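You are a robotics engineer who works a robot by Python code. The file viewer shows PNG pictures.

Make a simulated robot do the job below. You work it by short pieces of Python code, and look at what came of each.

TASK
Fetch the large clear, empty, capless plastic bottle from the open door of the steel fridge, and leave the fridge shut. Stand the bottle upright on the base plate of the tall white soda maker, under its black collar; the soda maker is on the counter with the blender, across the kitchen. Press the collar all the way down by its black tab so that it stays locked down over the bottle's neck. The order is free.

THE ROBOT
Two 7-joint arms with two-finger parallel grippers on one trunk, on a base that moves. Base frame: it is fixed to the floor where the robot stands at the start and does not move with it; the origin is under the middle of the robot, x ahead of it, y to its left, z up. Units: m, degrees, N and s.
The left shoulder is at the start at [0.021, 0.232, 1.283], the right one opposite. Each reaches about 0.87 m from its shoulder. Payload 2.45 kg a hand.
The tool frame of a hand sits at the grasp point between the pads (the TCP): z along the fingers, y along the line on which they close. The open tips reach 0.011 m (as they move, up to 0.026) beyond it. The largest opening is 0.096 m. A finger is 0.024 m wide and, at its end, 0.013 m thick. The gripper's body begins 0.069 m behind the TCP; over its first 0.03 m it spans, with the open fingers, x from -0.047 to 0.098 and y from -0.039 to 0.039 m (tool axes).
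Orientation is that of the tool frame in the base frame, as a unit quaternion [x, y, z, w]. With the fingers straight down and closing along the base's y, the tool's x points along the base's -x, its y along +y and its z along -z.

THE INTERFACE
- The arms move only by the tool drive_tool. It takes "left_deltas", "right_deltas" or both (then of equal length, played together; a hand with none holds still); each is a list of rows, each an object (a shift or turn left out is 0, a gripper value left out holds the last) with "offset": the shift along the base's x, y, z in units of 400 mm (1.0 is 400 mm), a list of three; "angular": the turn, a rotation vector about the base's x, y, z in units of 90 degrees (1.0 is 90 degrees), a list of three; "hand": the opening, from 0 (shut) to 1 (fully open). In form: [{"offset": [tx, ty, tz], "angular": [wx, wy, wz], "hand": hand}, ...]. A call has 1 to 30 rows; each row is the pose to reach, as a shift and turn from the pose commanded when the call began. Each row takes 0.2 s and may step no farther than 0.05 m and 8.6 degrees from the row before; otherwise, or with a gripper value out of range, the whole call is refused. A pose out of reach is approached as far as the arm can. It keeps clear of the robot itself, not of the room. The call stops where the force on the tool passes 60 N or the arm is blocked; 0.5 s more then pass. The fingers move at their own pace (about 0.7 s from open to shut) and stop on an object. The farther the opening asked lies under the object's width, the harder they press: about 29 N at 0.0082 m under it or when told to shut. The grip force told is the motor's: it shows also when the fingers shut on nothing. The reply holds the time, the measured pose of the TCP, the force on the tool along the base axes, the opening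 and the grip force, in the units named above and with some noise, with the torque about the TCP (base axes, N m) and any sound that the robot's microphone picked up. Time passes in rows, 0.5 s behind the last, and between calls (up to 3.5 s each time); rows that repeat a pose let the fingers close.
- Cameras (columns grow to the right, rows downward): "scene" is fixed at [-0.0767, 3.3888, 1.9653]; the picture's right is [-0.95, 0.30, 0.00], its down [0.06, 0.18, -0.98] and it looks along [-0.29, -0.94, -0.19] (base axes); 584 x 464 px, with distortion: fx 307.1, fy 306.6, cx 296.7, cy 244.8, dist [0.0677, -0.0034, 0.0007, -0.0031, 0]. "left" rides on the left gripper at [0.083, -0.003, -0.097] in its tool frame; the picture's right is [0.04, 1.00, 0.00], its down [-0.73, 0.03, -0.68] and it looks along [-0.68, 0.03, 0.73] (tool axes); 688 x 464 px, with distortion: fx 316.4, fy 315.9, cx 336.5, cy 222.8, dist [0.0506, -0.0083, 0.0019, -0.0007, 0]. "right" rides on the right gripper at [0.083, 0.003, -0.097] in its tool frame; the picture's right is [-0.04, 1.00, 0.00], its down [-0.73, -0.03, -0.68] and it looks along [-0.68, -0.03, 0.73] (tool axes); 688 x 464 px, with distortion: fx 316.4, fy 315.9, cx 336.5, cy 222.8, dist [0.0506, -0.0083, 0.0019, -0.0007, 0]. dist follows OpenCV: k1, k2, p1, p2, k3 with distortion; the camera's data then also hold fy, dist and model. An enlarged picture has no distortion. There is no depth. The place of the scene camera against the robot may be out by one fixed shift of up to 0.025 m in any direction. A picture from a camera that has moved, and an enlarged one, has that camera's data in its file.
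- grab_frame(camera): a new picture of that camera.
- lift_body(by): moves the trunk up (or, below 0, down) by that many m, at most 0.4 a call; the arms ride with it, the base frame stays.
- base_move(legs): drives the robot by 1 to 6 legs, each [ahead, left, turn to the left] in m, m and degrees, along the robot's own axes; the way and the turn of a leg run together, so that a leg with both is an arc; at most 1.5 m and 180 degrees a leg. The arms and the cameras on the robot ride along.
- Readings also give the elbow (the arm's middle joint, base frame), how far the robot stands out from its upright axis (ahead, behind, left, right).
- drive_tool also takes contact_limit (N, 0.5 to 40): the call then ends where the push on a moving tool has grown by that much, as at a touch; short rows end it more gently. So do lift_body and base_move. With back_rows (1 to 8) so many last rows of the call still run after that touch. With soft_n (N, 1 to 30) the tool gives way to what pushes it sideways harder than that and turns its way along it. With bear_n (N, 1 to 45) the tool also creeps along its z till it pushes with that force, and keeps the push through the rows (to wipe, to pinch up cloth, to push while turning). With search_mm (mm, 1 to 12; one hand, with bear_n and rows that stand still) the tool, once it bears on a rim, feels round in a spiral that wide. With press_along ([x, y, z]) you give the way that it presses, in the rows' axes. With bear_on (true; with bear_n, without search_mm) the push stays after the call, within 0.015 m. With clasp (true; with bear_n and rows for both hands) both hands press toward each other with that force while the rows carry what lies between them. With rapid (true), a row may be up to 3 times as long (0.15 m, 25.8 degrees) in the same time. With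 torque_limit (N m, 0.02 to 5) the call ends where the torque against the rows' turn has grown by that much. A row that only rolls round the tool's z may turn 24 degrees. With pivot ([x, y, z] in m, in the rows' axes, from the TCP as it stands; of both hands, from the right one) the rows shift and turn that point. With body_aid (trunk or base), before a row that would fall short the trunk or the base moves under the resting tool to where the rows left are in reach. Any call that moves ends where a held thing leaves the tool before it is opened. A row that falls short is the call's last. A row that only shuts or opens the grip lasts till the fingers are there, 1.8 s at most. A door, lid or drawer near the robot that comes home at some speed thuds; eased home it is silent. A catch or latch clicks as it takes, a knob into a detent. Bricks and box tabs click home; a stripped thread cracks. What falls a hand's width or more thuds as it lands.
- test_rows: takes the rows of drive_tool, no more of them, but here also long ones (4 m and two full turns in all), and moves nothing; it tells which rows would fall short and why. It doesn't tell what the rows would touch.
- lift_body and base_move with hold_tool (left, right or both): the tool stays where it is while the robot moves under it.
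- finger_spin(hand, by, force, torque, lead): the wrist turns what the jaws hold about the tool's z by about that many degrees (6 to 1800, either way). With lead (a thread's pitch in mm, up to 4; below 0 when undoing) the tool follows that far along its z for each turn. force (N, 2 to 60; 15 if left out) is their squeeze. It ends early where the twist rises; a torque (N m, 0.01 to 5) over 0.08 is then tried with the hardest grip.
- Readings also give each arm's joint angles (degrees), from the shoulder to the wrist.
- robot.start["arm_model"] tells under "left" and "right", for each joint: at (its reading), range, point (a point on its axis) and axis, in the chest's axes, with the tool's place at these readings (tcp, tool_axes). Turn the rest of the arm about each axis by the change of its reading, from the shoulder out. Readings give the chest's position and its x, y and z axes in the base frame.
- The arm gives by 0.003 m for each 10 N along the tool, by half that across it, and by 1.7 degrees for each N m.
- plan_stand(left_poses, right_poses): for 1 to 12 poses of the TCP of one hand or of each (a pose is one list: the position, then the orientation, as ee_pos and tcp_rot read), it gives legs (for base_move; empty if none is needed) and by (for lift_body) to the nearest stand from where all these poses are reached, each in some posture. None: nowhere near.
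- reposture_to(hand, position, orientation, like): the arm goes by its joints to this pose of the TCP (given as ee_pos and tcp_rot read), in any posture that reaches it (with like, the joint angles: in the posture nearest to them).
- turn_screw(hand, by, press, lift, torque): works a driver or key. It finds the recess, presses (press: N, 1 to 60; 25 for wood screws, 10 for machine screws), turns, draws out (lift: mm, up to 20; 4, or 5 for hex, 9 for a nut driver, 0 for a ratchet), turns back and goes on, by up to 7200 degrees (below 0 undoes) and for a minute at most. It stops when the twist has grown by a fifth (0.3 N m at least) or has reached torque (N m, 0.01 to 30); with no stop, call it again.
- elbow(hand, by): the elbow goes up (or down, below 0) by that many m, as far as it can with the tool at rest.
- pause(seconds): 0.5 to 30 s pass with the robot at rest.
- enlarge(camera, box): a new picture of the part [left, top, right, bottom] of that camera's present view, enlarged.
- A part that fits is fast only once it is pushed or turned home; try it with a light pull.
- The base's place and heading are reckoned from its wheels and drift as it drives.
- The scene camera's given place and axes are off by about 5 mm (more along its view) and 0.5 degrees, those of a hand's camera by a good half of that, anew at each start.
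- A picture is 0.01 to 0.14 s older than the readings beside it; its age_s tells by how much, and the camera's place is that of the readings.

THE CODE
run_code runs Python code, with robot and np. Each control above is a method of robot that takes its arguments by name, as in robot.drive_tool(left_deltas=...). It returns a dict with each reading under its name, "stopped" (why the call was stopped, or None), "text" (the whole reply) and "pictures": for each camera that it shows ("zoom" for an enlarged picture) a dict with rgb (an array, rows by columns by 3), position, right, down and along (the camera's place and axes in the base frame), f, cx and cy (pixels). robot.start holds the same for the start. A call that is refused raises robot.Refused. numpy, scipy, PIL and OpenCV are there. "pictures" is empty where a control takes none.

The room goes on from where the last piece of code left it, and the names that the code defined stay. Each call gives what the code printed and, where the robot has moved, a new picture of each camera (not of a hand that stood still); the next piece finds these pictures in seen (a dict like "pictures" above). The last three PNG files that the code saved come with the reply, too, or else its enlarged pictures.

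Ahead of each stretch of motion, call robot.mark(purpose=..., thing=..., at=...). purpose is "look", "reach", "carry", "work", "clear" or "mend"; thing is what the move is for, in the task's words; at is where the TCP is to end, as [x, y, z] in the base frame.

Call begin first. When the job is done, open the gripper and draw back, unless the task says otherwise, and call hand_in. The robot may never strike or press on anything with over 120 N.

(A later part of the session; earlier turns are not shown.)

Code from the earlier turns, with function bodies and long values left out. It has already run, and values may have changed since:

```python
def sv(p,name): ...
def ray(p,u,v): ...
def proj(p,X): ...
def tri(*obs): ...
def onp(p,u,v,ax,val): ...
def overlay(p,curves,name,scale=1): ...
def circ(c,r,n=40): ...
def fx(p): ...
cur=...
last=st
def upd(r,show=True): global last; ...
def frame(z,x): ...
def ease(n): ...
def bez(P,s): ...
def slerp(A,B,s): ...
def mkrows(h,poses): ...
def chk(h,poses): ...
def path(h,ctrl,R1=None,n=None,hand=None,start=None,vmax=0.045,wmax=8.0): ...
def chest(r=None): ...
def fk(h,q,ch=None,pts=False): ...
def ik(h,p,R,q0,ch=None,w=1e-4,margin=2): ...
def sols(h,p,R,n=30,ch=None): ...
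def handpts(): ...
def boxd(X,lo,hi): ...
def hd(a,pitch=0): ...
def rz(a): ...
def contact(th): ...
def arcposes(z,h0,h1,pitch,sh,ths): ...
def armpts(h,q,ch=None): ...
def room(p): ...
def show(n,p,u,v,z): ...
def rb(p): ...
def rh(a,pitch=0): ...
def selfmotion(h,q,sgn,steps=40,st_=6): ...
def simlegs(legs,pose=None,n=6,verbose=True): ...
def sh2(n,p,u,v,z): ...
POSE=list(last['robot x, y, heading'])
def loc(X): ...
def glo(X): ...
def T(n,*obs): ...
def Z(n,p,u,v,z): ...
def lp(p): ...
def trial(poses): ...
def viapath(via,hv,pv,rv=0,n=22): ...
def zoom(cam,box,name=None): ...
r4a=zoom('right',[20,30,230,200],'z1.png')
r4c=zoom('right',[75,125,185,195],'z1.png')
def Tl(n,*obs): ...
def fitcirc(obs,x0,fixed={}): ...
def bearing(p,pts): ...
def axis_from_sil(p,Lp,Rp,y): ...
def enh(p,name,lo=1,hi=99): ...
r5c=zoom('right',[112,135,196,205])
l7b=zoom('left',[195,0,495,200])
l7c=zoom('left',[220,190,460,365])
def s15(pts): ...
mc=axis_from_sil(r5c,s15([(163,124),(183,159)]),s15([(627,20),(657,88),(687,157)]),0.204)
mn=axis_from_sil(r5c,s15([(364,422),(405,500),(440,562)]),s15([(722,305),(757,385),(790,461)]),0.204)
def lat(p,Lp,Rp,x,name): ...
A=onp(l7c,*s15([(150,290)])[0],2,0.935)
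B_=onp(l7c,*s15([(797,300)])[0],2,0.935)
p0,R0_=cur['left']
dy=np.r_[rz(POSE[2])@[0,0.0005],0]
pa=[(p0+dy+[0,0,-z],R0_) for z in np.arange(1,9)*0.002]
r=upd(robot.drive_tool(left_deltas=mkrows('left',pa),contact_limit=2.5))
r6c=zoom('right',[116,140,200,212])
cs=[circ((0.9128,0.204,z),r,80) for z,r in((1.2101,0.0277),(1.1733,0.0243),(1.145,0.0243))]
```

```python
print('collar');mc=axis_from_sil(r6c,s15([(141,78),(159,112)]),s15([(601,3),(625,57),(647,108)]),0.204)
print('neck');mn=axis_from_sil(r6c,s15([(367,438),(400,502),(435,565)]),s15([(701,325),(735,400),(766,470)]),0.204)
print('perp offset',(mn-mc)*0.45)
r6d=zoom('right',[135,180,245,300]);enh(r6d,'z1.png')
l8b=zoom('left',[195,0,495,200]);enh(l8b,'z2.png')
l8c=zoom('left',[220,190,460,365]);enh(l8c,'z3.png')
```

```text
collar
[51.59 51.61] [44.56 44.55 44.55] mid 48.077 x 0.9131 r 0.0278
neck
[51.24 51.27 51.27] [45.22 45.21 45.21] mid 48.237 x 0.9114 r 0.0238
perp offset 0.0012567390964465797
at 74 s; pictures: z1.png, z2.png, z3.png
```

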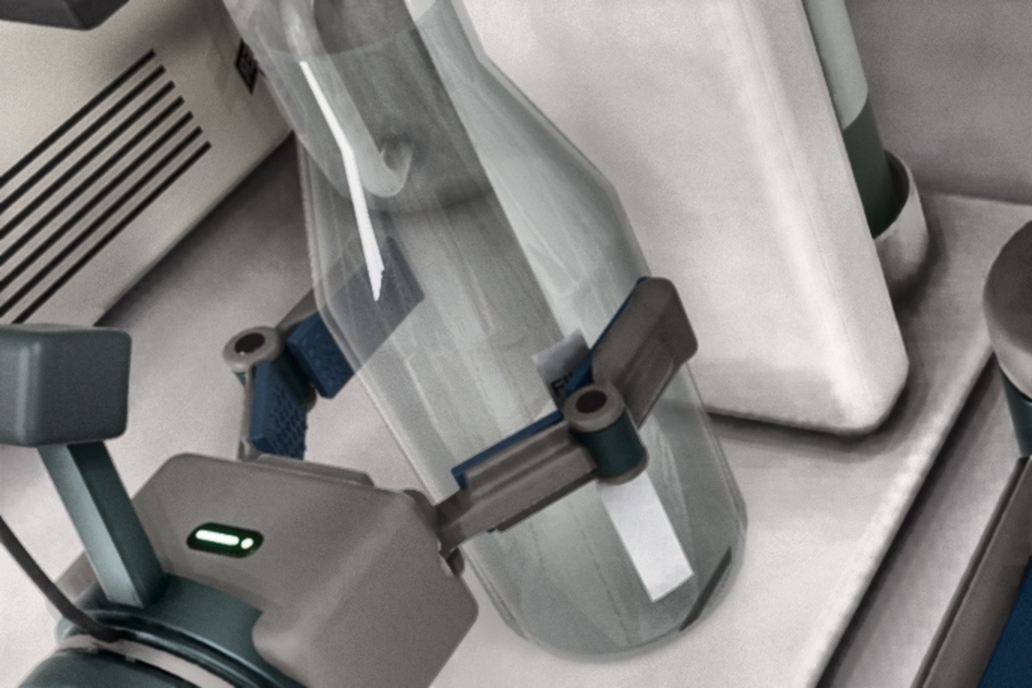

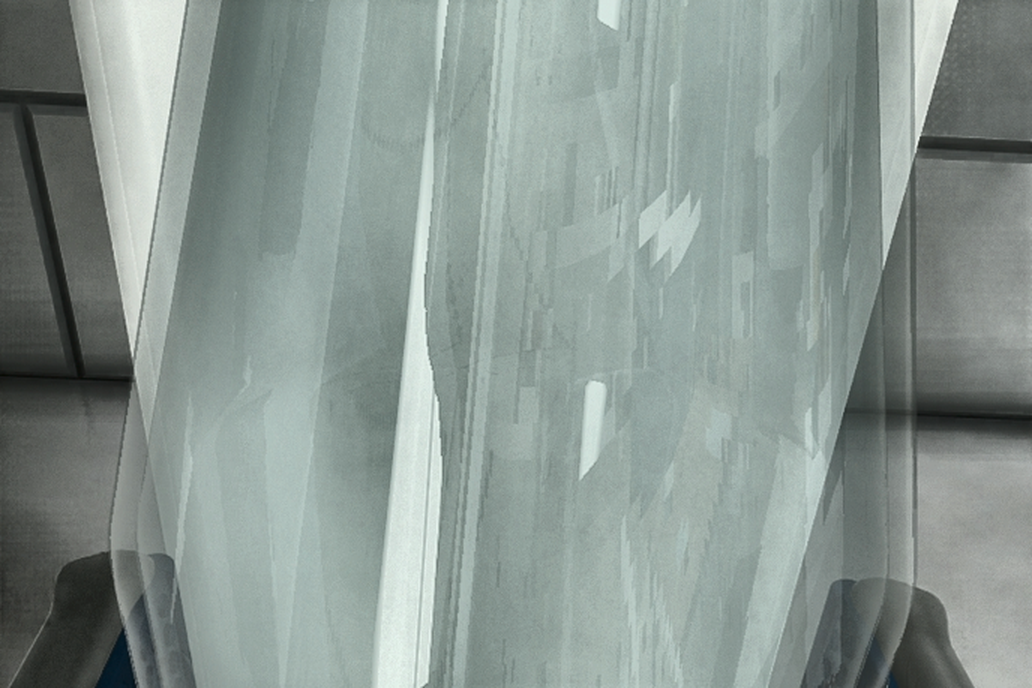

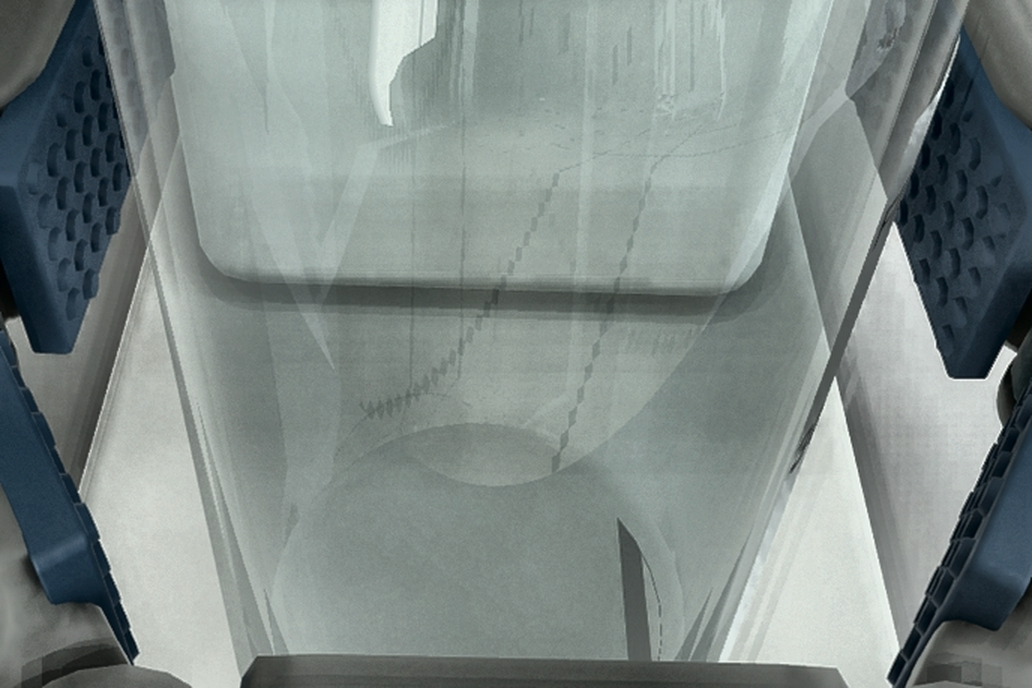

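```python
print('body top');axis_from_sil(r6d,s15([(322,325),(350,370)]),s15([(620,197),(645,268)]),0.204)
print('body low');axis_from_sil(r6d,s15([(425,488),(475,568),(505,617)]),s15([(703,400),(725,455),(745,515)]),0.204)
lat(l8b,s15([(69,5),(103,200),(130,360)]),s15([(958,5),(912,180),(838,450)]),0.985,'column top')
A=onp(l8c,*s15([(81,500)])[0],2,0.933);B_=onp(l8c,*s15([(872,520)])[0],2,0.933);print('plate',A,B_,(A+B_)/2)
print('bottle floor',fitcirc([(l8c,s15([(272,600),(285,540),(330,478),(400,436),(475,423),(560,440),(630,480),(672,550),(684,630)]))],[0.913,0.204,0.95,0.035],{'z':0.9374}))
for n,(u,v) in dict(TL=(46,335),TR=(207,353),BR=(221,389)).items(): print(n,onp(r4c,u,v,1,0.204+(0.016 if n=='TL' else -0.016)))
for n,(u,v) in dict(logo=(228,251),headlow=(280,308),headfronttop=(215,172)).items(): print(n,onp(r4a,u,v,1,0.204))
```

```text
body top
[53.58 53.56] [43.05 43.18] mid 48.342 x 0.9103 r 0.0411
body low
[53.43 53.36 53.33] [43.06 43.09 43.27] mid 48.255 x 0.9112 r 0.0402
column top [16.98 17.03 17.12] [-20.08 -20.17 -20.19] plane mid 0.2035 w 0.1175 bearing mid y 0.2041
plate [0.9356 0.2779 0.933 ] [0.9344 0.13   0.933 ] [0.935  0.2039 0.933 ]
bottle floor (array([0.9157, 0.204 , 0.9374, 0.0358]), np.float64(0.0008))
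TL [0.8367 0.22   1.2274]
TR [0.8381 0.188  1.2269]
BR [0.8367 0.188  1.2203]
logo [0.8592 0.204  1.2812]
headlow [0.8662 0.204  1.2526]
headfronttop [0.8716 0.204  1.307 ]
at 74 s; pictures: none, as the robot has not moved
```

```python
p0,R0_=cur['left']
FW=np.r_[rz(POSE[2])@[1,0],0]
p1=p0+0.0017*FW
Rp=hd(POSE[2],20)
def tcp_for(cx,cz,y=0.204): return glo((cx,y,cz))-Rp.apply([-0.012,0,0.026])
prep=tcp_for(0.838,1.240)
pa=[(p1,R0_),(p1,R0_),(p1,R0_,1.0),(p1,R0_,1.0)]
back=[(p1-d*FW,R0_,1.0) for d in(0.006,0.02,0.04,0.062,0.084)]
s0=back[-1][0];P=[s0,s0-0.075*FW,prep-0.085*FW+[0,0,0.01],prep]
rise=[];n=14
for i in range(1,n+1):
    t=i/n;s=min(1,t+0.8*t*t*(1-t));rise.append((bez(P,s),slerp(R0_,Rp,3*t*t-2*t**3),1.0 if i<2 else 0.0))
for o in back+rise: print(loc(o[0]),'tip',loc(o[0]+o[1].apply([0.012,0,0.026])))
print(chk('left',pa+back+rise))
t=robot.test_rows(left_deltas=mkrows('left',pa+back+rise))['text'];print(t)
if 'every row' in t:
    robot.mark(purpose='clear',thing='large clear plastic bottle',at=list(map(float,prep)))
    r=upd(robot.drive_tool(left_deltas=mkrows('left',pa+back+rise)))
    print(loc(cur['left'][0]),loc(prep))
    r7=zoom('right',[10,70,250,310],'z1.png')
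    r7c=zoom('right',[116,140,200,212]);enh(r7c,'z2.png')
    l9=zoom('left',[200,60,480,300],'z3.png')
```

```text
[0.9052 0.2049 1.0601] tip [0.9312 0.2049 1.0722]
[0.8912 0.2049 1.0601] tip [0.9172 0.2049 1.0722]
[0.8712 0.2049 1.0601] tip [0.8972 0.2049 1.0722]
[0.8492 0.2049 1.0601] tip [0.8752 0.2049 1.0722]
[0.8272 0.2049 1.0601] tip [0.8532 0.2049 1.0722]
[0.8113 0.2049 1.0635] tip [0.8373 0.2049 1.0754]
[0.7962 0.2049 1.0739] tip [0.8224 0.2048 1.0855]
[0.7831 0.2048 1.0912] tip [0.8095 0.2047 1.1022]
[0.7726 0.2047 1.1139] tip [0.7994 0.2046 1.1242]
[0.7656 0.2046 1.1402] tip [0.7926 0.2045 1.1496]
[0.7622 0.2045 1.1677] tip [0.7896 0.2044 1.1761]
[0.7627 0.2043 1.1941] tip [0.7904 0.2043 1.2014]
[0.7668 0.2042 1.2171] tip [0.7948 0.2042 1.2234]
[0.774  0.2041 1.2355] tip [0.8021 0.2041 1.2408]
[0.7833 0.2041 1.2484] tip [0.8116 0.2041 1.2528]
[0.7936 0.204  1.2562] tip [0.8221 0.204  1.2598]
[0.8037 0.204  1.2597] tip [0.8322 0.204  1.2627]
[0.8122 0.204  1.2605] tip [0.8407 0.204  1.263 ]
[0.8177 0.204  1.2602] tip [0.8462 0.204  1.2626]
(23, np.float64(0.0277), np.float64(2.15))
every row is in reach
clock: 79.3
left_ee_pos: [-6.463, -0.9518, 1.2617]
left_tcp_rot: [0.113, 0.811, 0.076, -0.569]
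left_wrist_force: [-0.6, 0.1, -0.7]
left_torque: [0.0, 0.01, 0.0]
left_gripper_width: 0.0002
left_grasp_force: 21.6
left_joint angles: [109.8, 48.9, -105.3, 114.6, 30.5, -63.7, -93.8]
left_elbow: [-6.1867, -1.3088, 1.3594]
right_ee_pos: [-6.2698, -0.6828, 1.3444]
right_tcp_rot: [0.013, 0.708, 0.016, -0.706]
right_wrist_force: [-0.2, -0.5, 0.0]
right_torque: [0.0, 0.03, -0.04]
right_gripper_width: 0.0
right_grasp_force: 22.6
right_joint angles: [67.8, 40.4, -51.8, 136.2, 10.5, -78.7, -119.0]
right_elbow: [-5.9551, -0.4324, 1.1964]
left joints allow a turn about the tool's z of: [110.0, -360.0]
trunk travel left (down, up): [-0.457, 0.109]
robot x, y, heading: [-5.8021, -0.9259, 163.3]
stands out: [0.653, 0.297, 0.544, 0.514]
chest position: [-5.8114, -0.9288, 1.283]
chest axes: [[-0.9598, 0.2805, -0.0105], [-0.2805, -0.9599, -0.0004], [-0.0102, 0.0026, 0.9999]]
[0.8155 0.2059 1.2617] [0.8177 0.204  1.2602]
at 79 s; pictures: scene, left, z1.png, z2.png, z3.png
```

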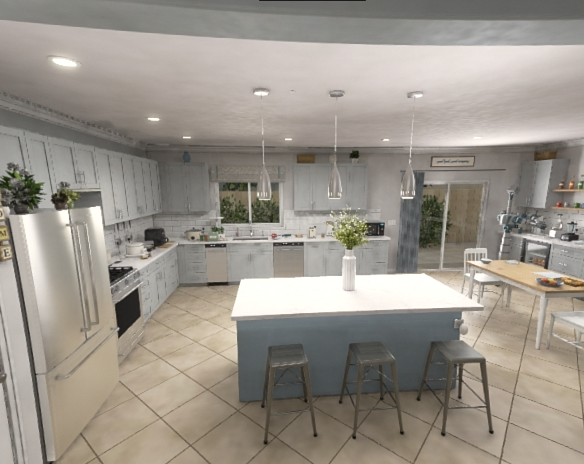

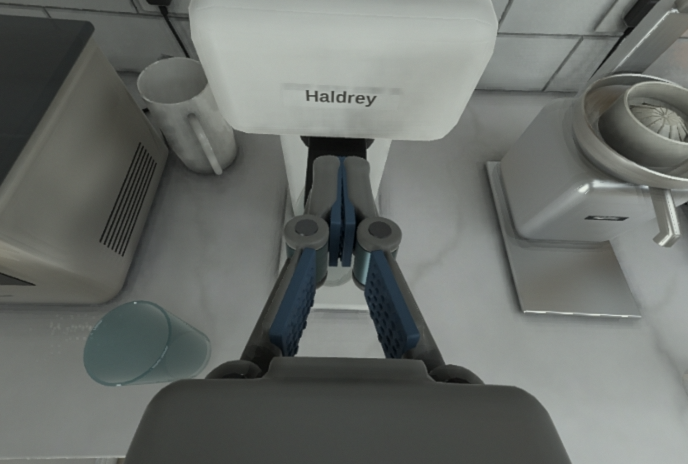

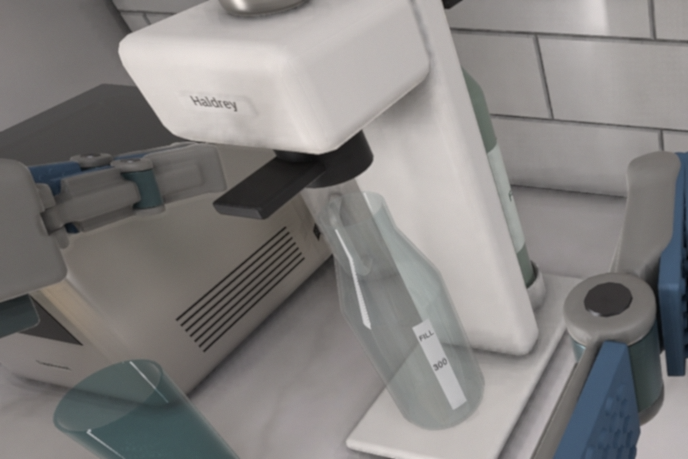

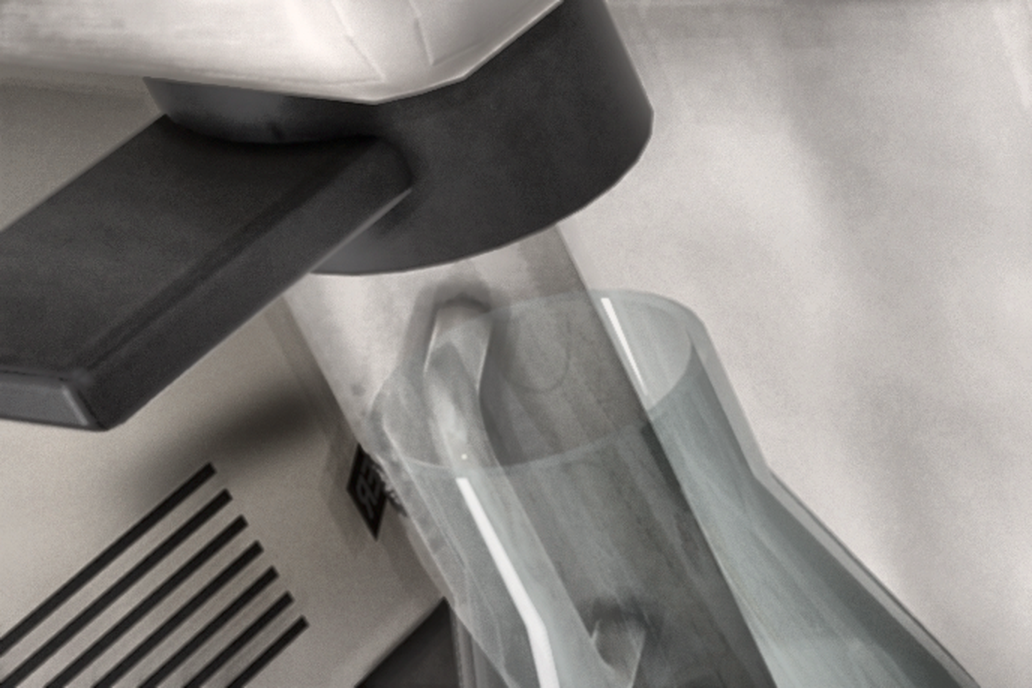

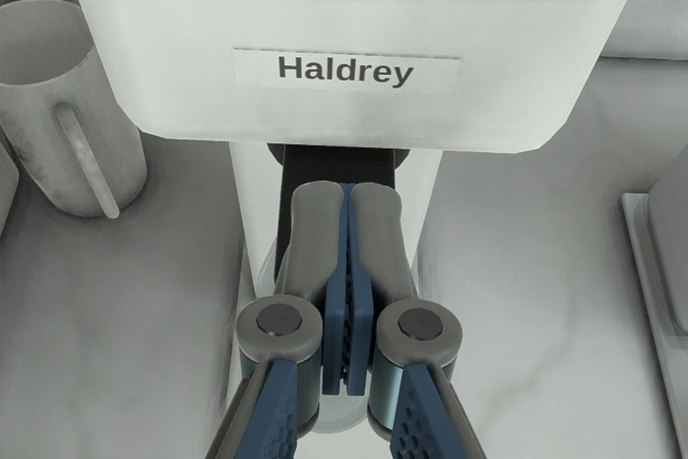

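```python
print('collar');mc=axis_from_sil(r7c,s15([(144,78),(162,113)]),s15([(606,3),(629,57),(651,108)]),0.204)
print('neck');mn=axis_from_sil(r7c,s15([(369,435),(404,502),(438,562)]),s15([(704,322),(738,398),(769,468)]),0.204)
print('perp offset',(mn-mc)*0.45)
r7d=zoom('right',[40,100,140,190],'z1.png')
pL,RL=cur['left']
def tl(X): return loc(pL+RL.apply(X))
overlay(r7d,[[tl((0.012,-0.013,-0.02)),tl((0.012,-0.013,0.026)),tl((-0.012,-0.013,0.026)),tl((-0.012,-0.013,-0.02))],[tl((0.012,0.013,-0.02)),tl((0.012,0.013,0.026)),tl((-0.012,0.013,0.026)),tl((-0.012,0.013,-0.02))]],'z2.png')
print('logo',tri((l9,346,72),(r7,214,102)))
print('tab root L,R',onp(l9,285,147,2,1.227),onp(l9,394,150,2,1.227),'finger',onp(l9,347,183,2,tl((0.012,0,0.024))[2]),tl((0.012,0,0.026)))
print('head low edge',onp(l9,340,147,0,0.866))
```

```text
collar
[51.56 51.58] [44.49 44.49 44.49] mid 48.031 x 0.9131 r 0.0279
neck
[51.19 51.22 51.2 ] [45.15 45.15 45.15] mid 48.175 x 0.9115 r 0.0238
perp offset 0.0011352954317198295
logo (array([0.859 , 0.2039, 1.2812]), [0.0005, 0.0005])
tab root L,R [0.886  0.2209 1.227 ] [0.8864 0.1867 1.227 ] finger [0.8417 0.2028 1.2648] [0.8441 0.206  1.2641]
head low edge [0.866  0.2042 1.2497]
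at 79 s; pictures: z1.png, z2.png
```

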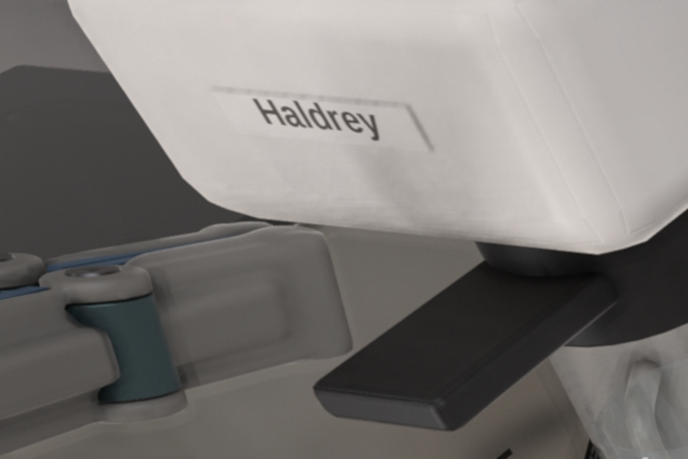

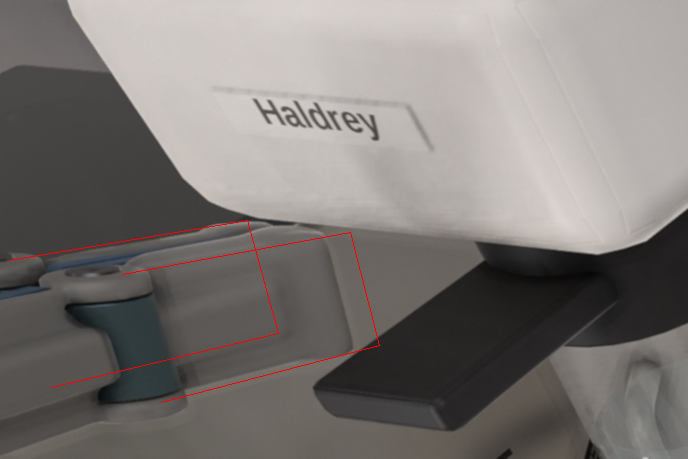

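```python
p0,R0_=cur['left']
pa=[(p0+f*FW+[0,0,-d],R0_) for f,d in((0.004,0.003),(0.009,0.007),(0.014,0.010),(0.018,0.013))]
b=pa[-1][0]
dz=np.cumsum([0.003]+[0.0036]*10+[0.002]*15)
pa+=[(b+[0,0,-d],R0_) for d in dz]
print(chk('left',pa),dz[-1])
t=robot.test_rows(left_deltas=mkrows('left',pa))['text'];print(t)
if 'every row' in t:
    robot.mark(purpose='work',thing='black tab of the collar',at=list(map(float,b+[0,0,-0.06])))
    r=upd(robot.drive_tool(left_deltas=mkrows('left',pa),contact_limit=22))
    print(loc(cur['left'][0]),'start of press',loc(b))
    r8=zoom('right',[10,70,250,310],'z1.png')
    r8c=zoom('right',[80,130,210,250],'z2.png')
```

```text
(30, np.float64(0.0064), 0) 0.06900000000000002
every row is in reach
clock: 84.2
left_ee_pos: [-6.4823, -0.9452, 1.2122]
left_tcp_rot: [0.112, 0.801, 0.079, -0.583]
left_wrist_force: [1.1, -1.2, 4.5]
left_torque: [0.01, 0.1, 0.01]
left_gripper_width: 0.0002
left_grasp_force: 23.1
left_joint angles: [102.2, 47.3, -106.1, 111.2, 19.9, -61.5, -88.7]
left_elbow: [-6.1993, -1.2967, 1.3332]
right_ee_pos: [-6.2701, -0.6819, 1.344]
right_tcp_rot: [0.013, 0.708, 0.017, -0.706]
right_wrist_force: [-0.7, 0.6, 0.2]
right_torque: [0.01, 0.0, 0.02]
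right_gripper_width: 0.0
right_grasp_force: 23.1
right_joint angles: [67.8, 40.4, -51.8, 136.0, 10.6, -78.6, -119.0]
right_elbow: [-5.9576, -0.4314, 1.1935]
left joints allow a turn about the tool's z of: [110.0, -360.0]
trunk travel left (down, up): [-0.452, 0.115]
robot x, y, heading: [-5.8019, -0.926, 163.3]
stands out: [0.671, 0.297, 0.538, 0.514]
chest position: [-5.8112, -0.9284, 1.2831]
chest axes: [[-0.9598, 0.2806, -0.0093], [-0.2806, -0.9598, -0.0002], [-0.009, 0.0024, 1.0]]
stopped in row 21 (left hand): the force on the tool changed by as much as was asked; the commanded pose now lies on the row's line, as far along as the tool got
[0.8359 0.2048 1.2122] start of press [0.8335 0.2059 1.2487]
at 84 s; pictures: scene, right, left, z1.png, z2.png
```

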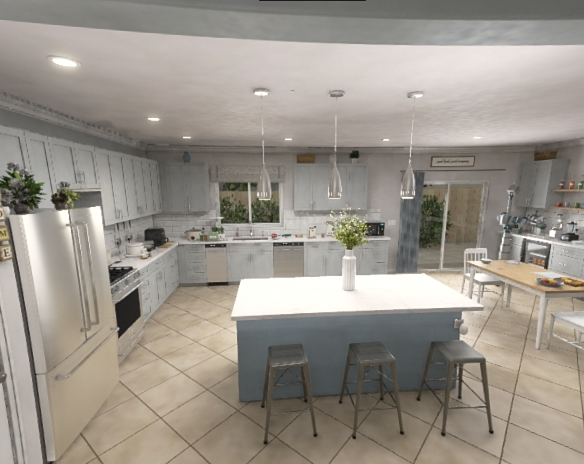

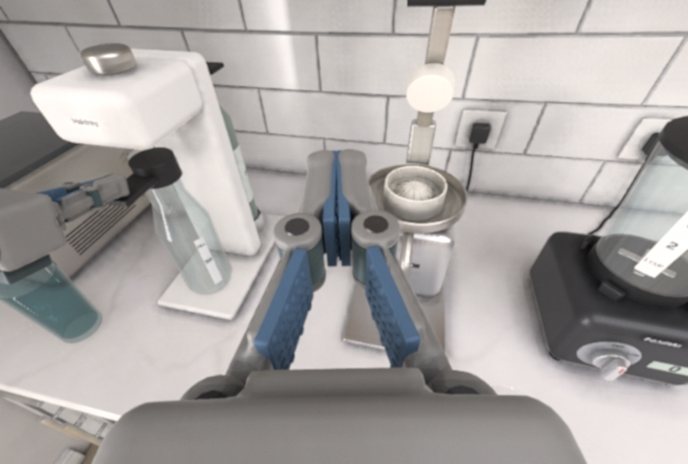

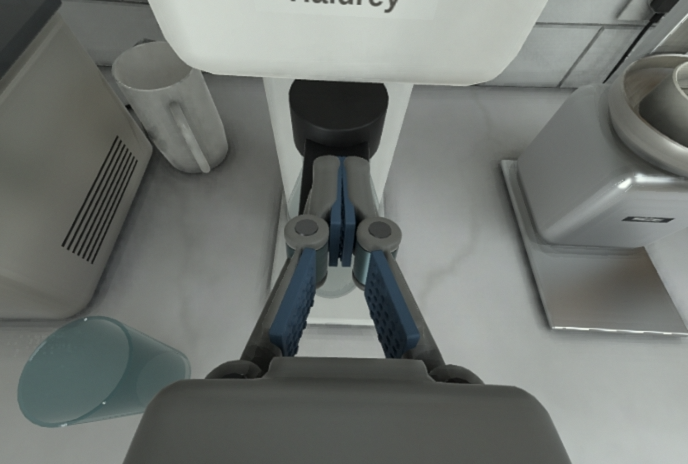

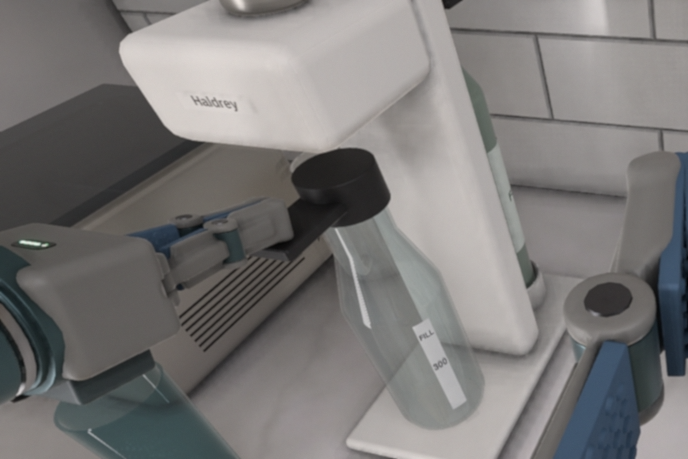

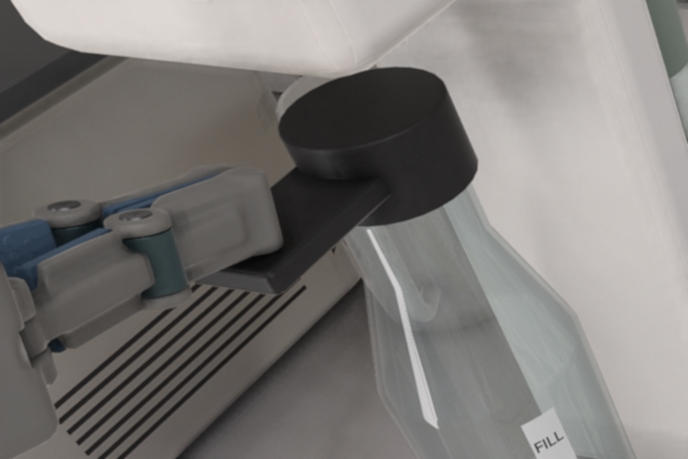

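```python
r8d=zoom('right',[118,140,202,212]);enh(r8d,'z1.png')
cs=[circ((0.913,0.204,z),r,80) for z,r in((1.1725,0.0243),(1.143,0.0243))]
overlay(r8d,cs,'z2.png',scale=1.5)
l10=zoom('left',[260,60,420,200],'z3.png')
print(cur['left'][1].apply([0,0,1]))
```

```text
[-0.916   0.2571 -0.3079]
at 84 s; pictures: z1.png, z2.png, z3.png
```

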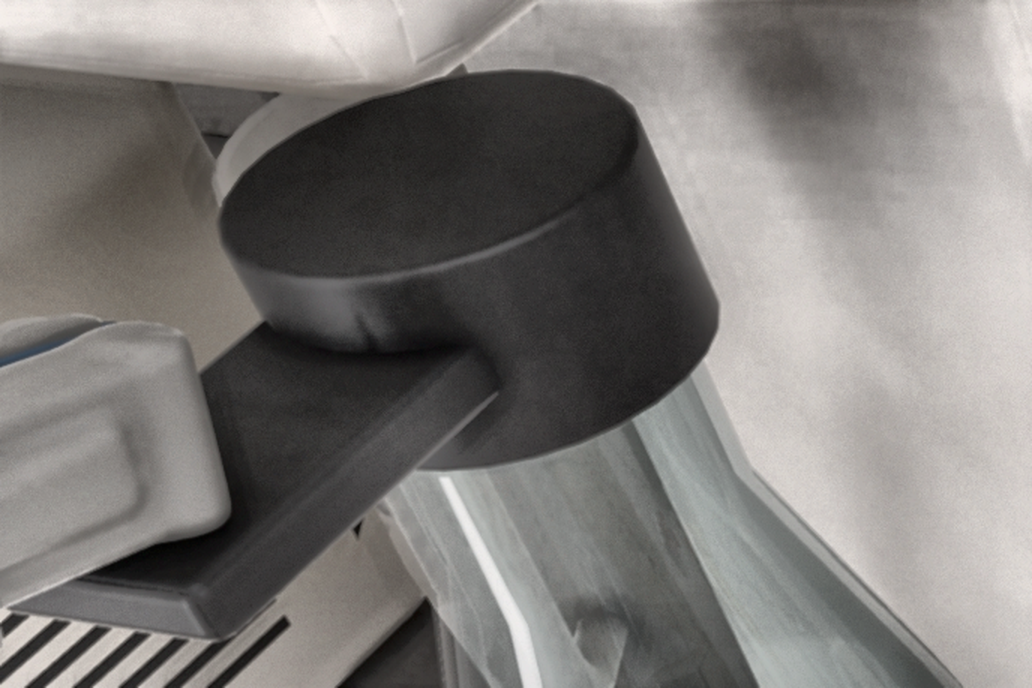

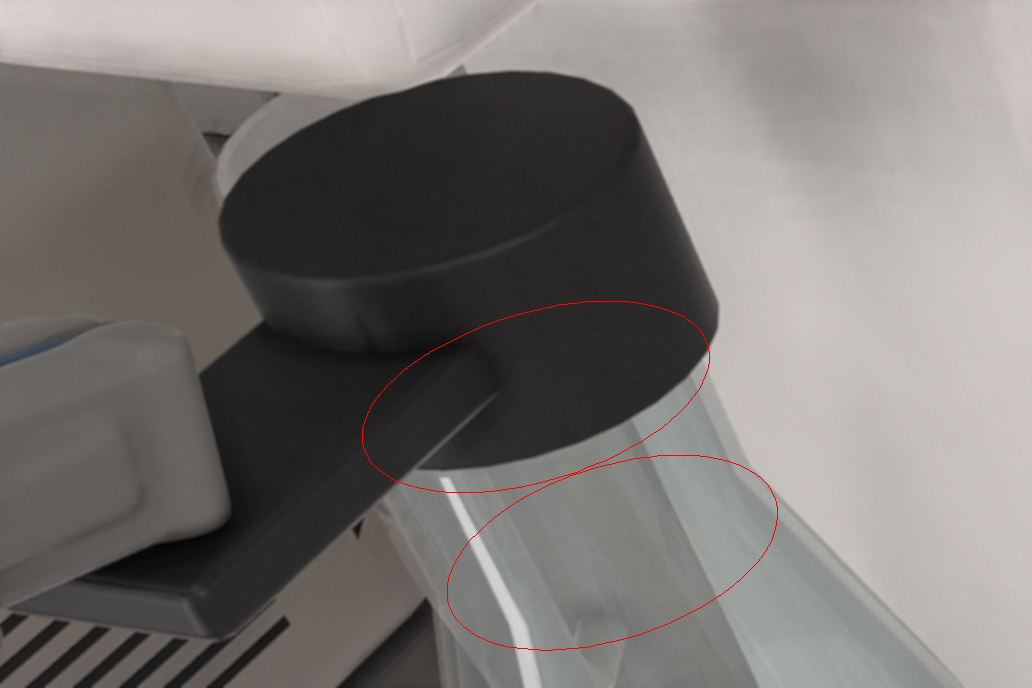

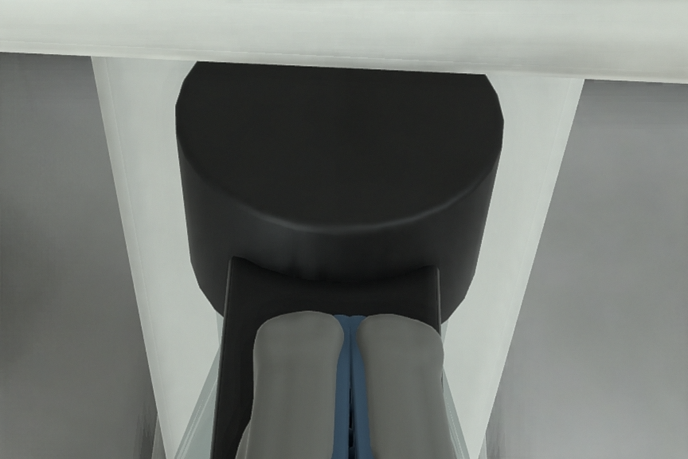

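```python
print('rim now',fitcirc([(r8d,s15([(420,469),(470,468),(530,458),(590,439),(650,407),(700,364),(718,330),(719,305)]))],[0.913,0.204,1.18,0.027],{'y':0.204,'r':0.0277}))
print('top now',fitcirc([(r8d,s15([(219,215),(240,175),(300,128),(400,88),(500,70),(580,78),(625,100)]))],[0.913,0.204,1.2,0.027],{'y':0.204,'r':0.0272}))
print('rim up',fitcirc([(r7c,s15([(312,273),(360,275),(420,268),(490,252),(560,222),(610,187),(645,145),(652,115)]))],[0.913,0.204,1.21,0.027],{'y':0.204,'r':0.0277}))
print('mouth',fitcirc([(r7c,s15([(367,425),(378,388),(430,340),(500,308),(600,290),(660,294),(698,315)]))],[0.913,0.204,1.18,0.024],{'y':0.204,'r':0.0242}))
print('tab tip BR now',onp(r8d,*s15([(218,640)])[0],1,0.188),'up',onp(r7c,*s15([(105,431)])[0],1,0.188))
print('highlight top',onp(r8d,*s15([(445,478)])[0],1,0.18),onp(r7c,*s15([(463,479)])[0],1,0.18))
print('neck base',onp(r8d,*s15([(752,470)])[0],1,0.188),onp(r7c,*s15([(769,468)])[0],1,0.188))
print(last['left_wrist_force'],last['left_torque'])
```

```text
rim now (array([0.9136, 0.204 , 1.1786, 0.0277]), np.float64(0.0002))
top now (array([0.9135, 0.204 , 1.2106, 0.0272]), np.float64(0.0002))
rim up (array([0.913 , 0.204 , 1.2081, 0.0277]), np.float64(0.0004))
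mouth (array([0.9114, 0.204 , 1.1724, 0.0242]), np.float64(0.0004))
tab tip BR now [0.8368 0.188  1.1901] up [0.8365 0.188  1.2196]
highlight top [0.8714 0.18   1.191 ] [0.8713 0.18   1.1876]
neck base [0.9293 0.188  1.1485] [0.9292 0.188  1.1454]
[1.1, -1.2, 4.5] [0.01, 0.1, 0.01]
at 84 s; pictures: none, as the robot has not moved
```

```python
p0,R0_=cur['left']
pa=[(p0+[0,0,-d],R0_) for d in np.arange(1,25)*0.001]
robot.mark(purpose='work',thing='black tab of the collar',at=list(map(float,p0+[0,0,-0.015])))
r=upd(robot.drive_tool(left_deltas=mkrows('left',pa),contact_limit=30))
print(loc(cur['left'][0]),cur['left'][1].apply([0,0,1]))
r9d=zoom('right',[118,140,202,212]);enh(r9d,'z1.png')
```

```text
clock: 88.8
left_ee_pos: [-6.4833, -0.9437, 1.2105]
left_tcp_rot: [0.109, 0.787, 0.08, -0.602]
left_wrist_force: [0.7, -0.7, 5.7]
left_torque: [-0.01, 0.07, -0.03]
left_gripper_width: 0.0002
left_grasp_force: 23.4
left_joint angles: [100.5, 47.4, -105.7, 111.3, 15.3, -61.9, -86.7]
left_elbow: [-6.2014, -1.2998, 1.3208]
right_ee_pos: [-6.2701, -0.6817, 1.3442]
right_tcp_rot: [0.013, 0.708, 0.016, -0.706]
right_wrist_force: [0.6, 0.3, 0.6]
right_torque: [0.04, -0.04, -0.01]
right_gripper_width: 0.0
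right_grasp_force: 23.4
right_joint angles: [67.8, 40.4, -51.8, 136.0, 10.6, -78.6, -119.0]
right_elbow: [-5.9576, -0.4314, 1.1935]
left joints allow a turn about the tool's z of: [120.0, -360.0]
trunk travel left (down, up): [-0.452, 0.115]
robot x, y, heading: [-5.802, -0.9259, 163.3]
stands out: [0.673, 0.297, 0.538, 0.515]
chest position: [-5.8111, -0.9282, 1.283]
chest axes: [[-0.9598, 0.2806, -0.0092], [-0.2806, -0.9598, 0.0], [-0.0089, 0.0026, 1.0]]
stopped in row 21 (left hand): the force on the tool changed by as much as was asked; the commanded pose now lies on the row's line, as far along as the tool got
[0.8373 0.2037 1.2105] [-0.9301  0.2571 -0.2624]
at 89 s; pictures: scene, z1.png
```

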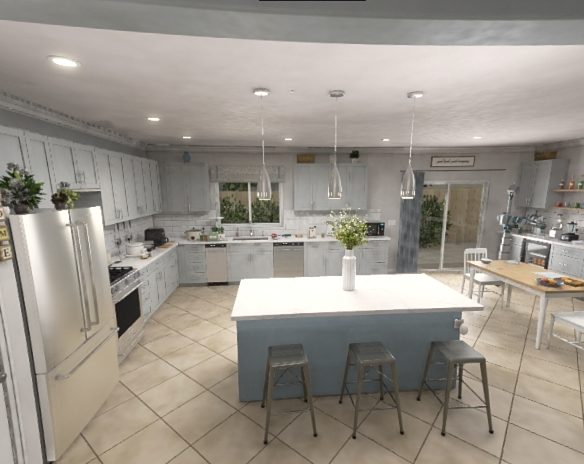

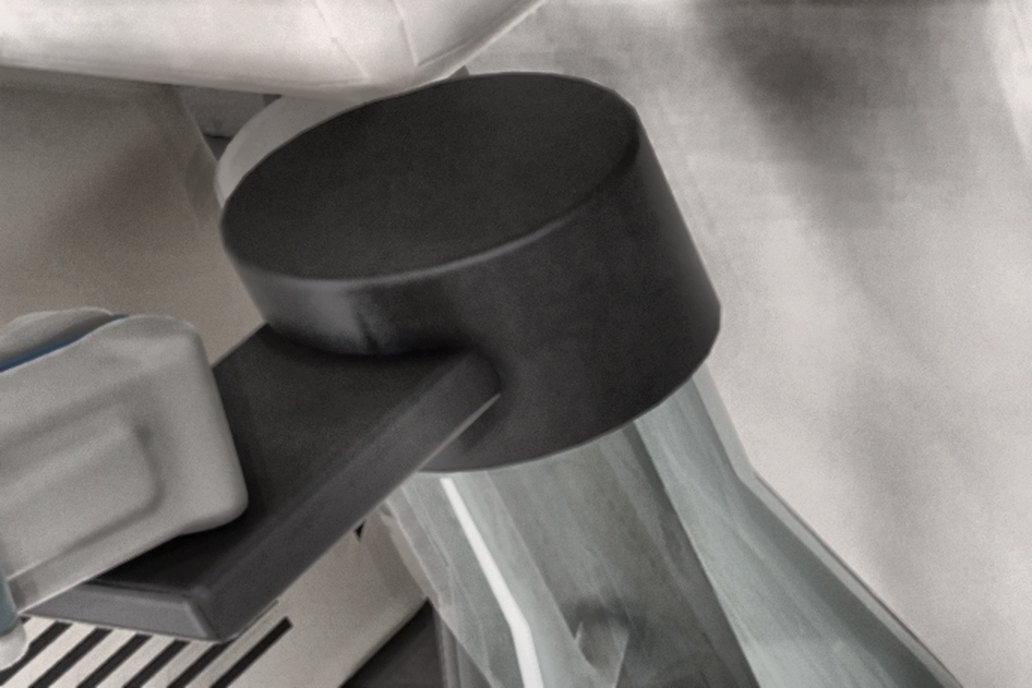

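```python
p0,R0_=cur['left']
pa=[(p0-f*FW+[0,0,d],R0_) for f,d in((0,0.003),(0.001,0.007),(0.003,0.011),(0.005,0.014))]
robot.mark(purpose='clear',thing='black tab of the collar',at=list(map(float,pa[-1][0])))
r=upd(robot.drive_tool(left_deltas=mkrows('left',pa)))
print(loc(cur['left'][0]))
r10=zoom('right',[118,140,202,212]);enh(r10,'z1.png')
sc=robot.enlarge(camera='scene',box=[520,210,550,238])['pictures']['zoom'];sv(sc,'z2.png')
```

```text
clock: 90.0
left_ee_pos: [-6.4801, -0.9477, 1.2231]
left_tcp_rot: [0.109, 0.789, 0.08, -0.599]
left_wrist_force: [0.3, 0.6, -0.4]
left_torque: [-0.01, 0.03, -0.01]
left_gripper_width: 0.0002
left_grasp_force: 22.4
left_joint angles: [102.1, 48.2, -105.1, 112.8, 17.5, -62.7, -88.1]
left_elbow: [-6.1965, -1.3027, 1.3283]
right_ee_pos: [-6.2694, -0.6823, 1.3451]
right_tcp_rot: [0.013, 0.708, 0.016, -0.706]
right_wrist_force: [0.1, -0.6, -0.2]
right_torque: [0.0, -0.03, 0.01]
right_gripper_width: 0.0
right_grasp_force: 23.4
right_joint angles: [67.8, 40.4, -51.8, 136.2, 10.6, -78.8, -119.0]
right_elbow: [-5.9562, -0.4302, 1.1972]
left joints allow a turn about the tool's z of: [120.0, -360.0]
trunk travel left (down, up): [-0.452, 0.115]
robot x, y, heading: [-5.8022, -0.9259, 163.3]
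stands out: [0.668, 0.297, 0.541, 0.514]
chest position: [-5.8128, -0.928, 1.2839]
chest axes: [[-0.9598, 0.2805, -0.0105], [-0.2805, -0.9598, -0.0004], [-0.0102, 0.0026, 0.9999]]
[0.8331 0.2066 1.2231]
at 90 s; pictures: scene, left, z1.png, z2.png
```

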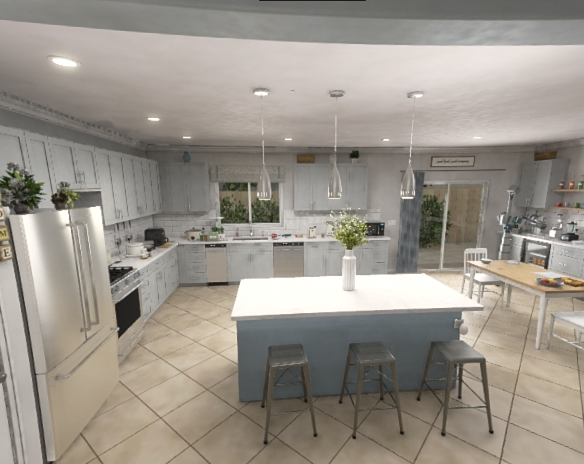

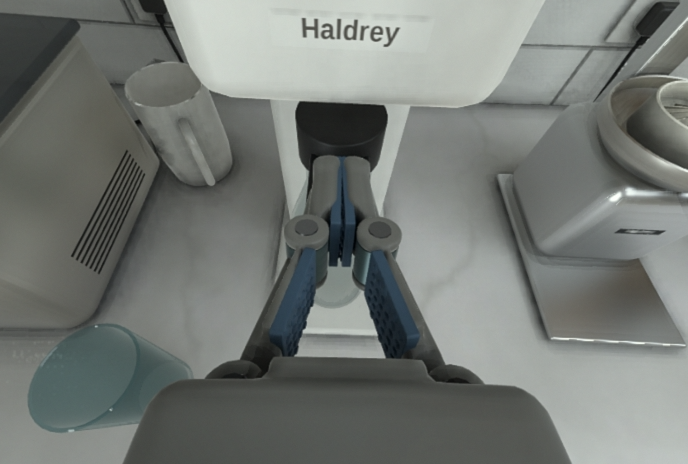

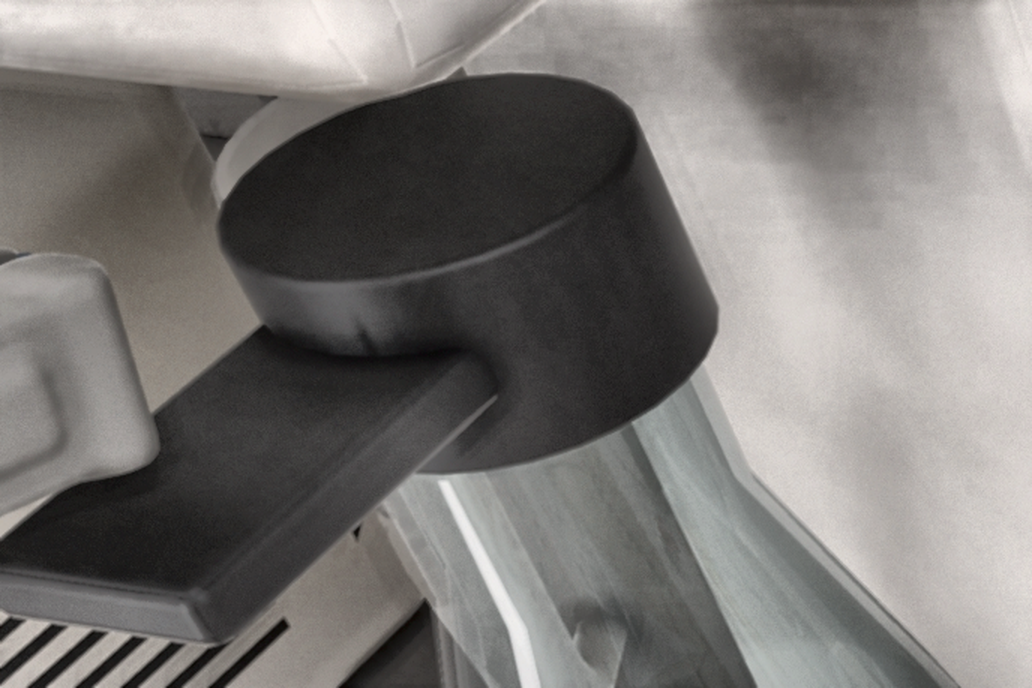

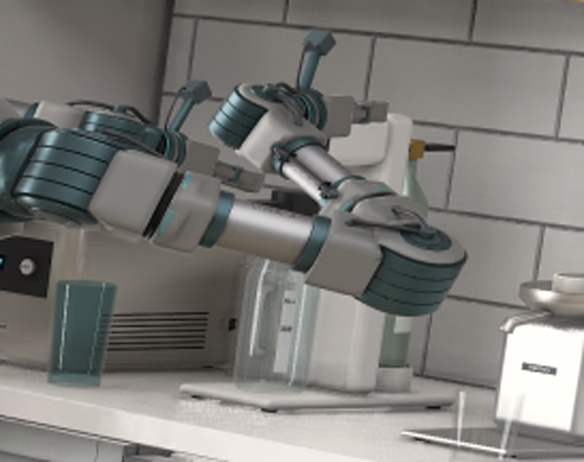

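```python
p0,R0_=cur['left'];pr,Rr=cur['right']
end=p0-0.14*FW+[0,0,0.02]
ss=ease(8)
pa=[(p0+(end-p0)*s,R0_,0.0 if s<0.25 else 1.0) for s in ss]
pb=[(pr,Rr,0.0 if s<0.25 else 1.0) for s in ss]
t=robot.test_rows(left_deltas=mkrows('left',pa))['text'];print(t)
if 'every row' in t:
    robot.mark(purpose='clear',thing='black tab of the collar',at=list(map(float,end)))
    r=upd(robot.drive_tool(left_deltas=mkrows('left',pa),right_deltas=mkrows('right',pb)))
    r=upd(robot.pause(seconds=2),show=False)
    r11=zoom('right',[20,30,310,330],'z1.png')
    l11=zoom('left',[220,0,460,260],'z2.png')
    sv(robot.enlarge(camera='scene',box=[10,195,150,360])['pictures']['zoom'],'z3.png')
```

```text
every row is in reach
clock: 92.6
left_ee_pos: [-6.3448, -0.9857, 1.242]
left_tcp_rot: [0.109, 0.787, 0.082, -0.601]
left_wrist_force: [-0.1, 0.8, -0.9]
left_torque: [-0.01, 0.02, 0.01]
left_gripper_width: 0.0958
left_grasp_force: 0.0
left_joint angles: [105.7, 58.5, -103.9, 141.1, 18.9, -80.5, -85.8]
left_elbow: [-6.1611, -1.3582, 1.3343]
right_ee_pos: [-6.2691, -0.6834, 1.3446]
right_tcp_rot: [0.012, 0.709, 0.016, -0.705]
right_wrist_force: [-0.7, 0.2, 0.1]
right_torque: [-0.03, -0.01, -0.02]
right_gripper_width: 0.0957
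right_grasp_force: 0.1
right_joint angles: [67.6, 40.4, -52.0, 136.3, 10.4, -78.7, -118.9]
right_elbow: [-5.9588, -0.4306, 1.2003]
left joints allow a turn about the tool's z of: [110.0, -360.0]
right joints allow a turn about the tool's z of: [180.0, -130.0]
trunk travel left (down, up): [-0.452, 0.115]
robot x, y, heading: [-5.8021, -0.9259, 163.3]
stands out: [0.539, 0.297, 0.58, 0.514]
chest position: [-5.8124, -0.9292, 1.2855]
chest axes: [[-0.9598, 0.2805, -0.0098], [-0.2805, -0.9599, -0.0005], [-0.0095, 0.0022, 1.0]]
at 95 s; pictures: scene, right, left, z1.png, z2.png, z3.png
```

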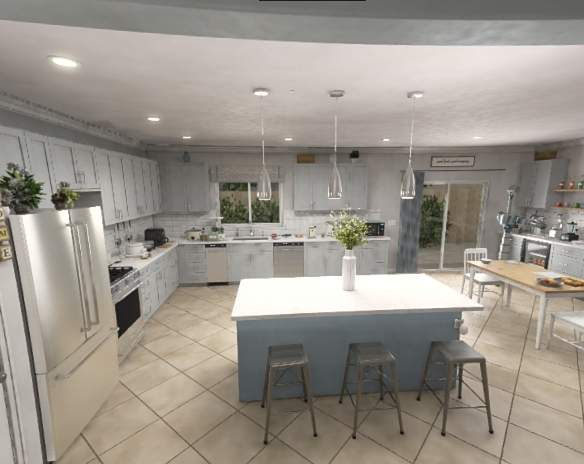

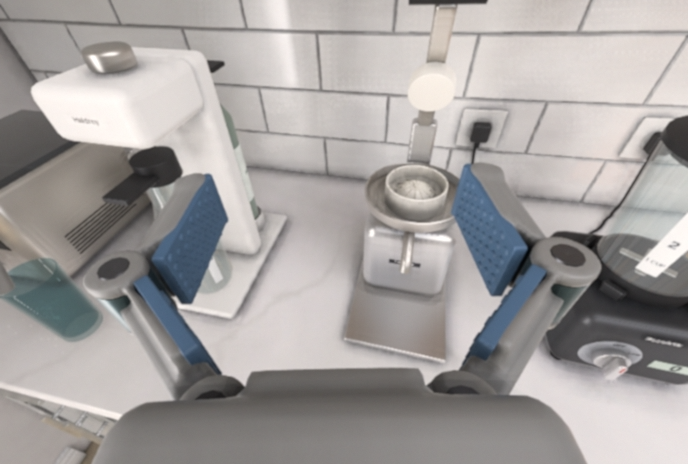

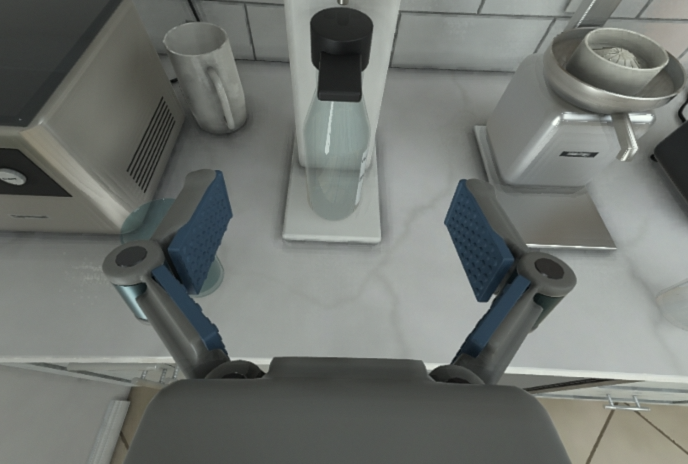

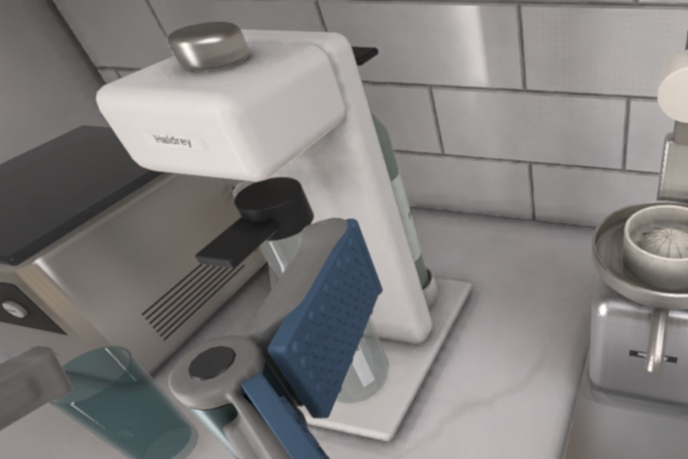

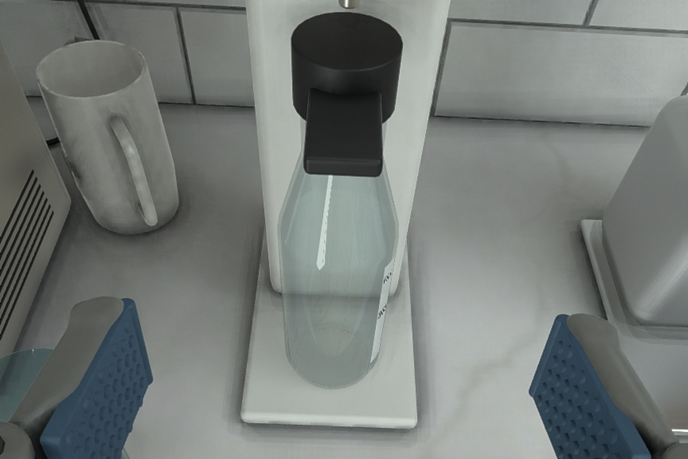

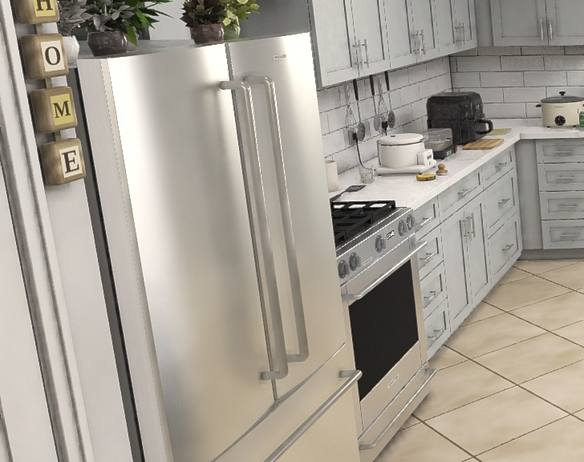

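```python
r12=zoom('right',[118,140,202,212]);enh(r12,'z1.png')
```

```text
at 95 s; pictures: z1.png
```

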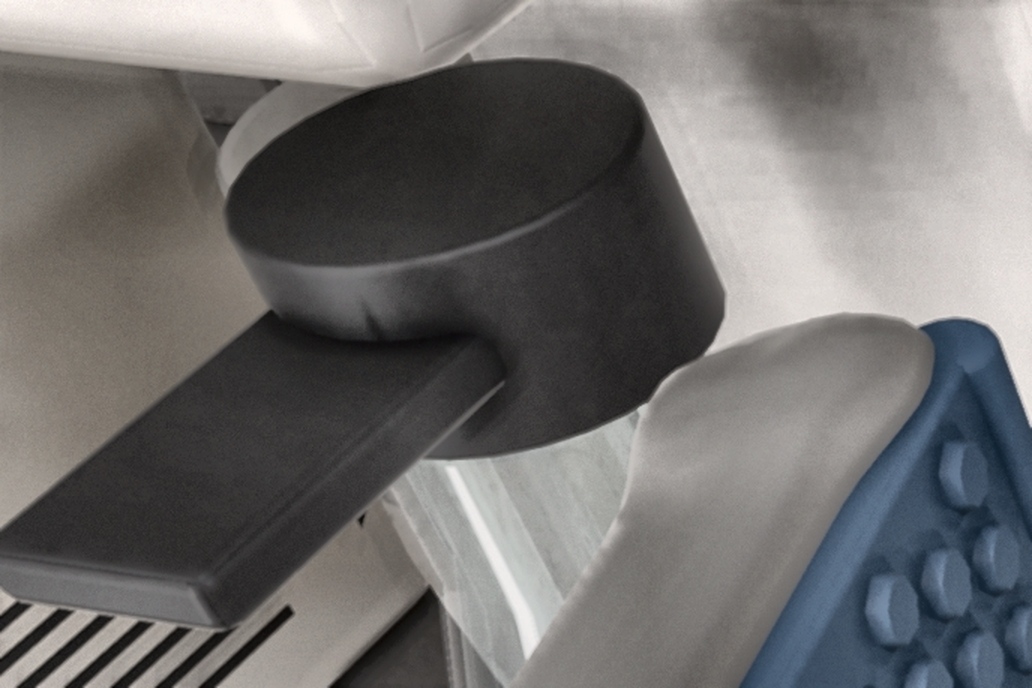

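Request:
hand_in()

```text
Handed in.
```

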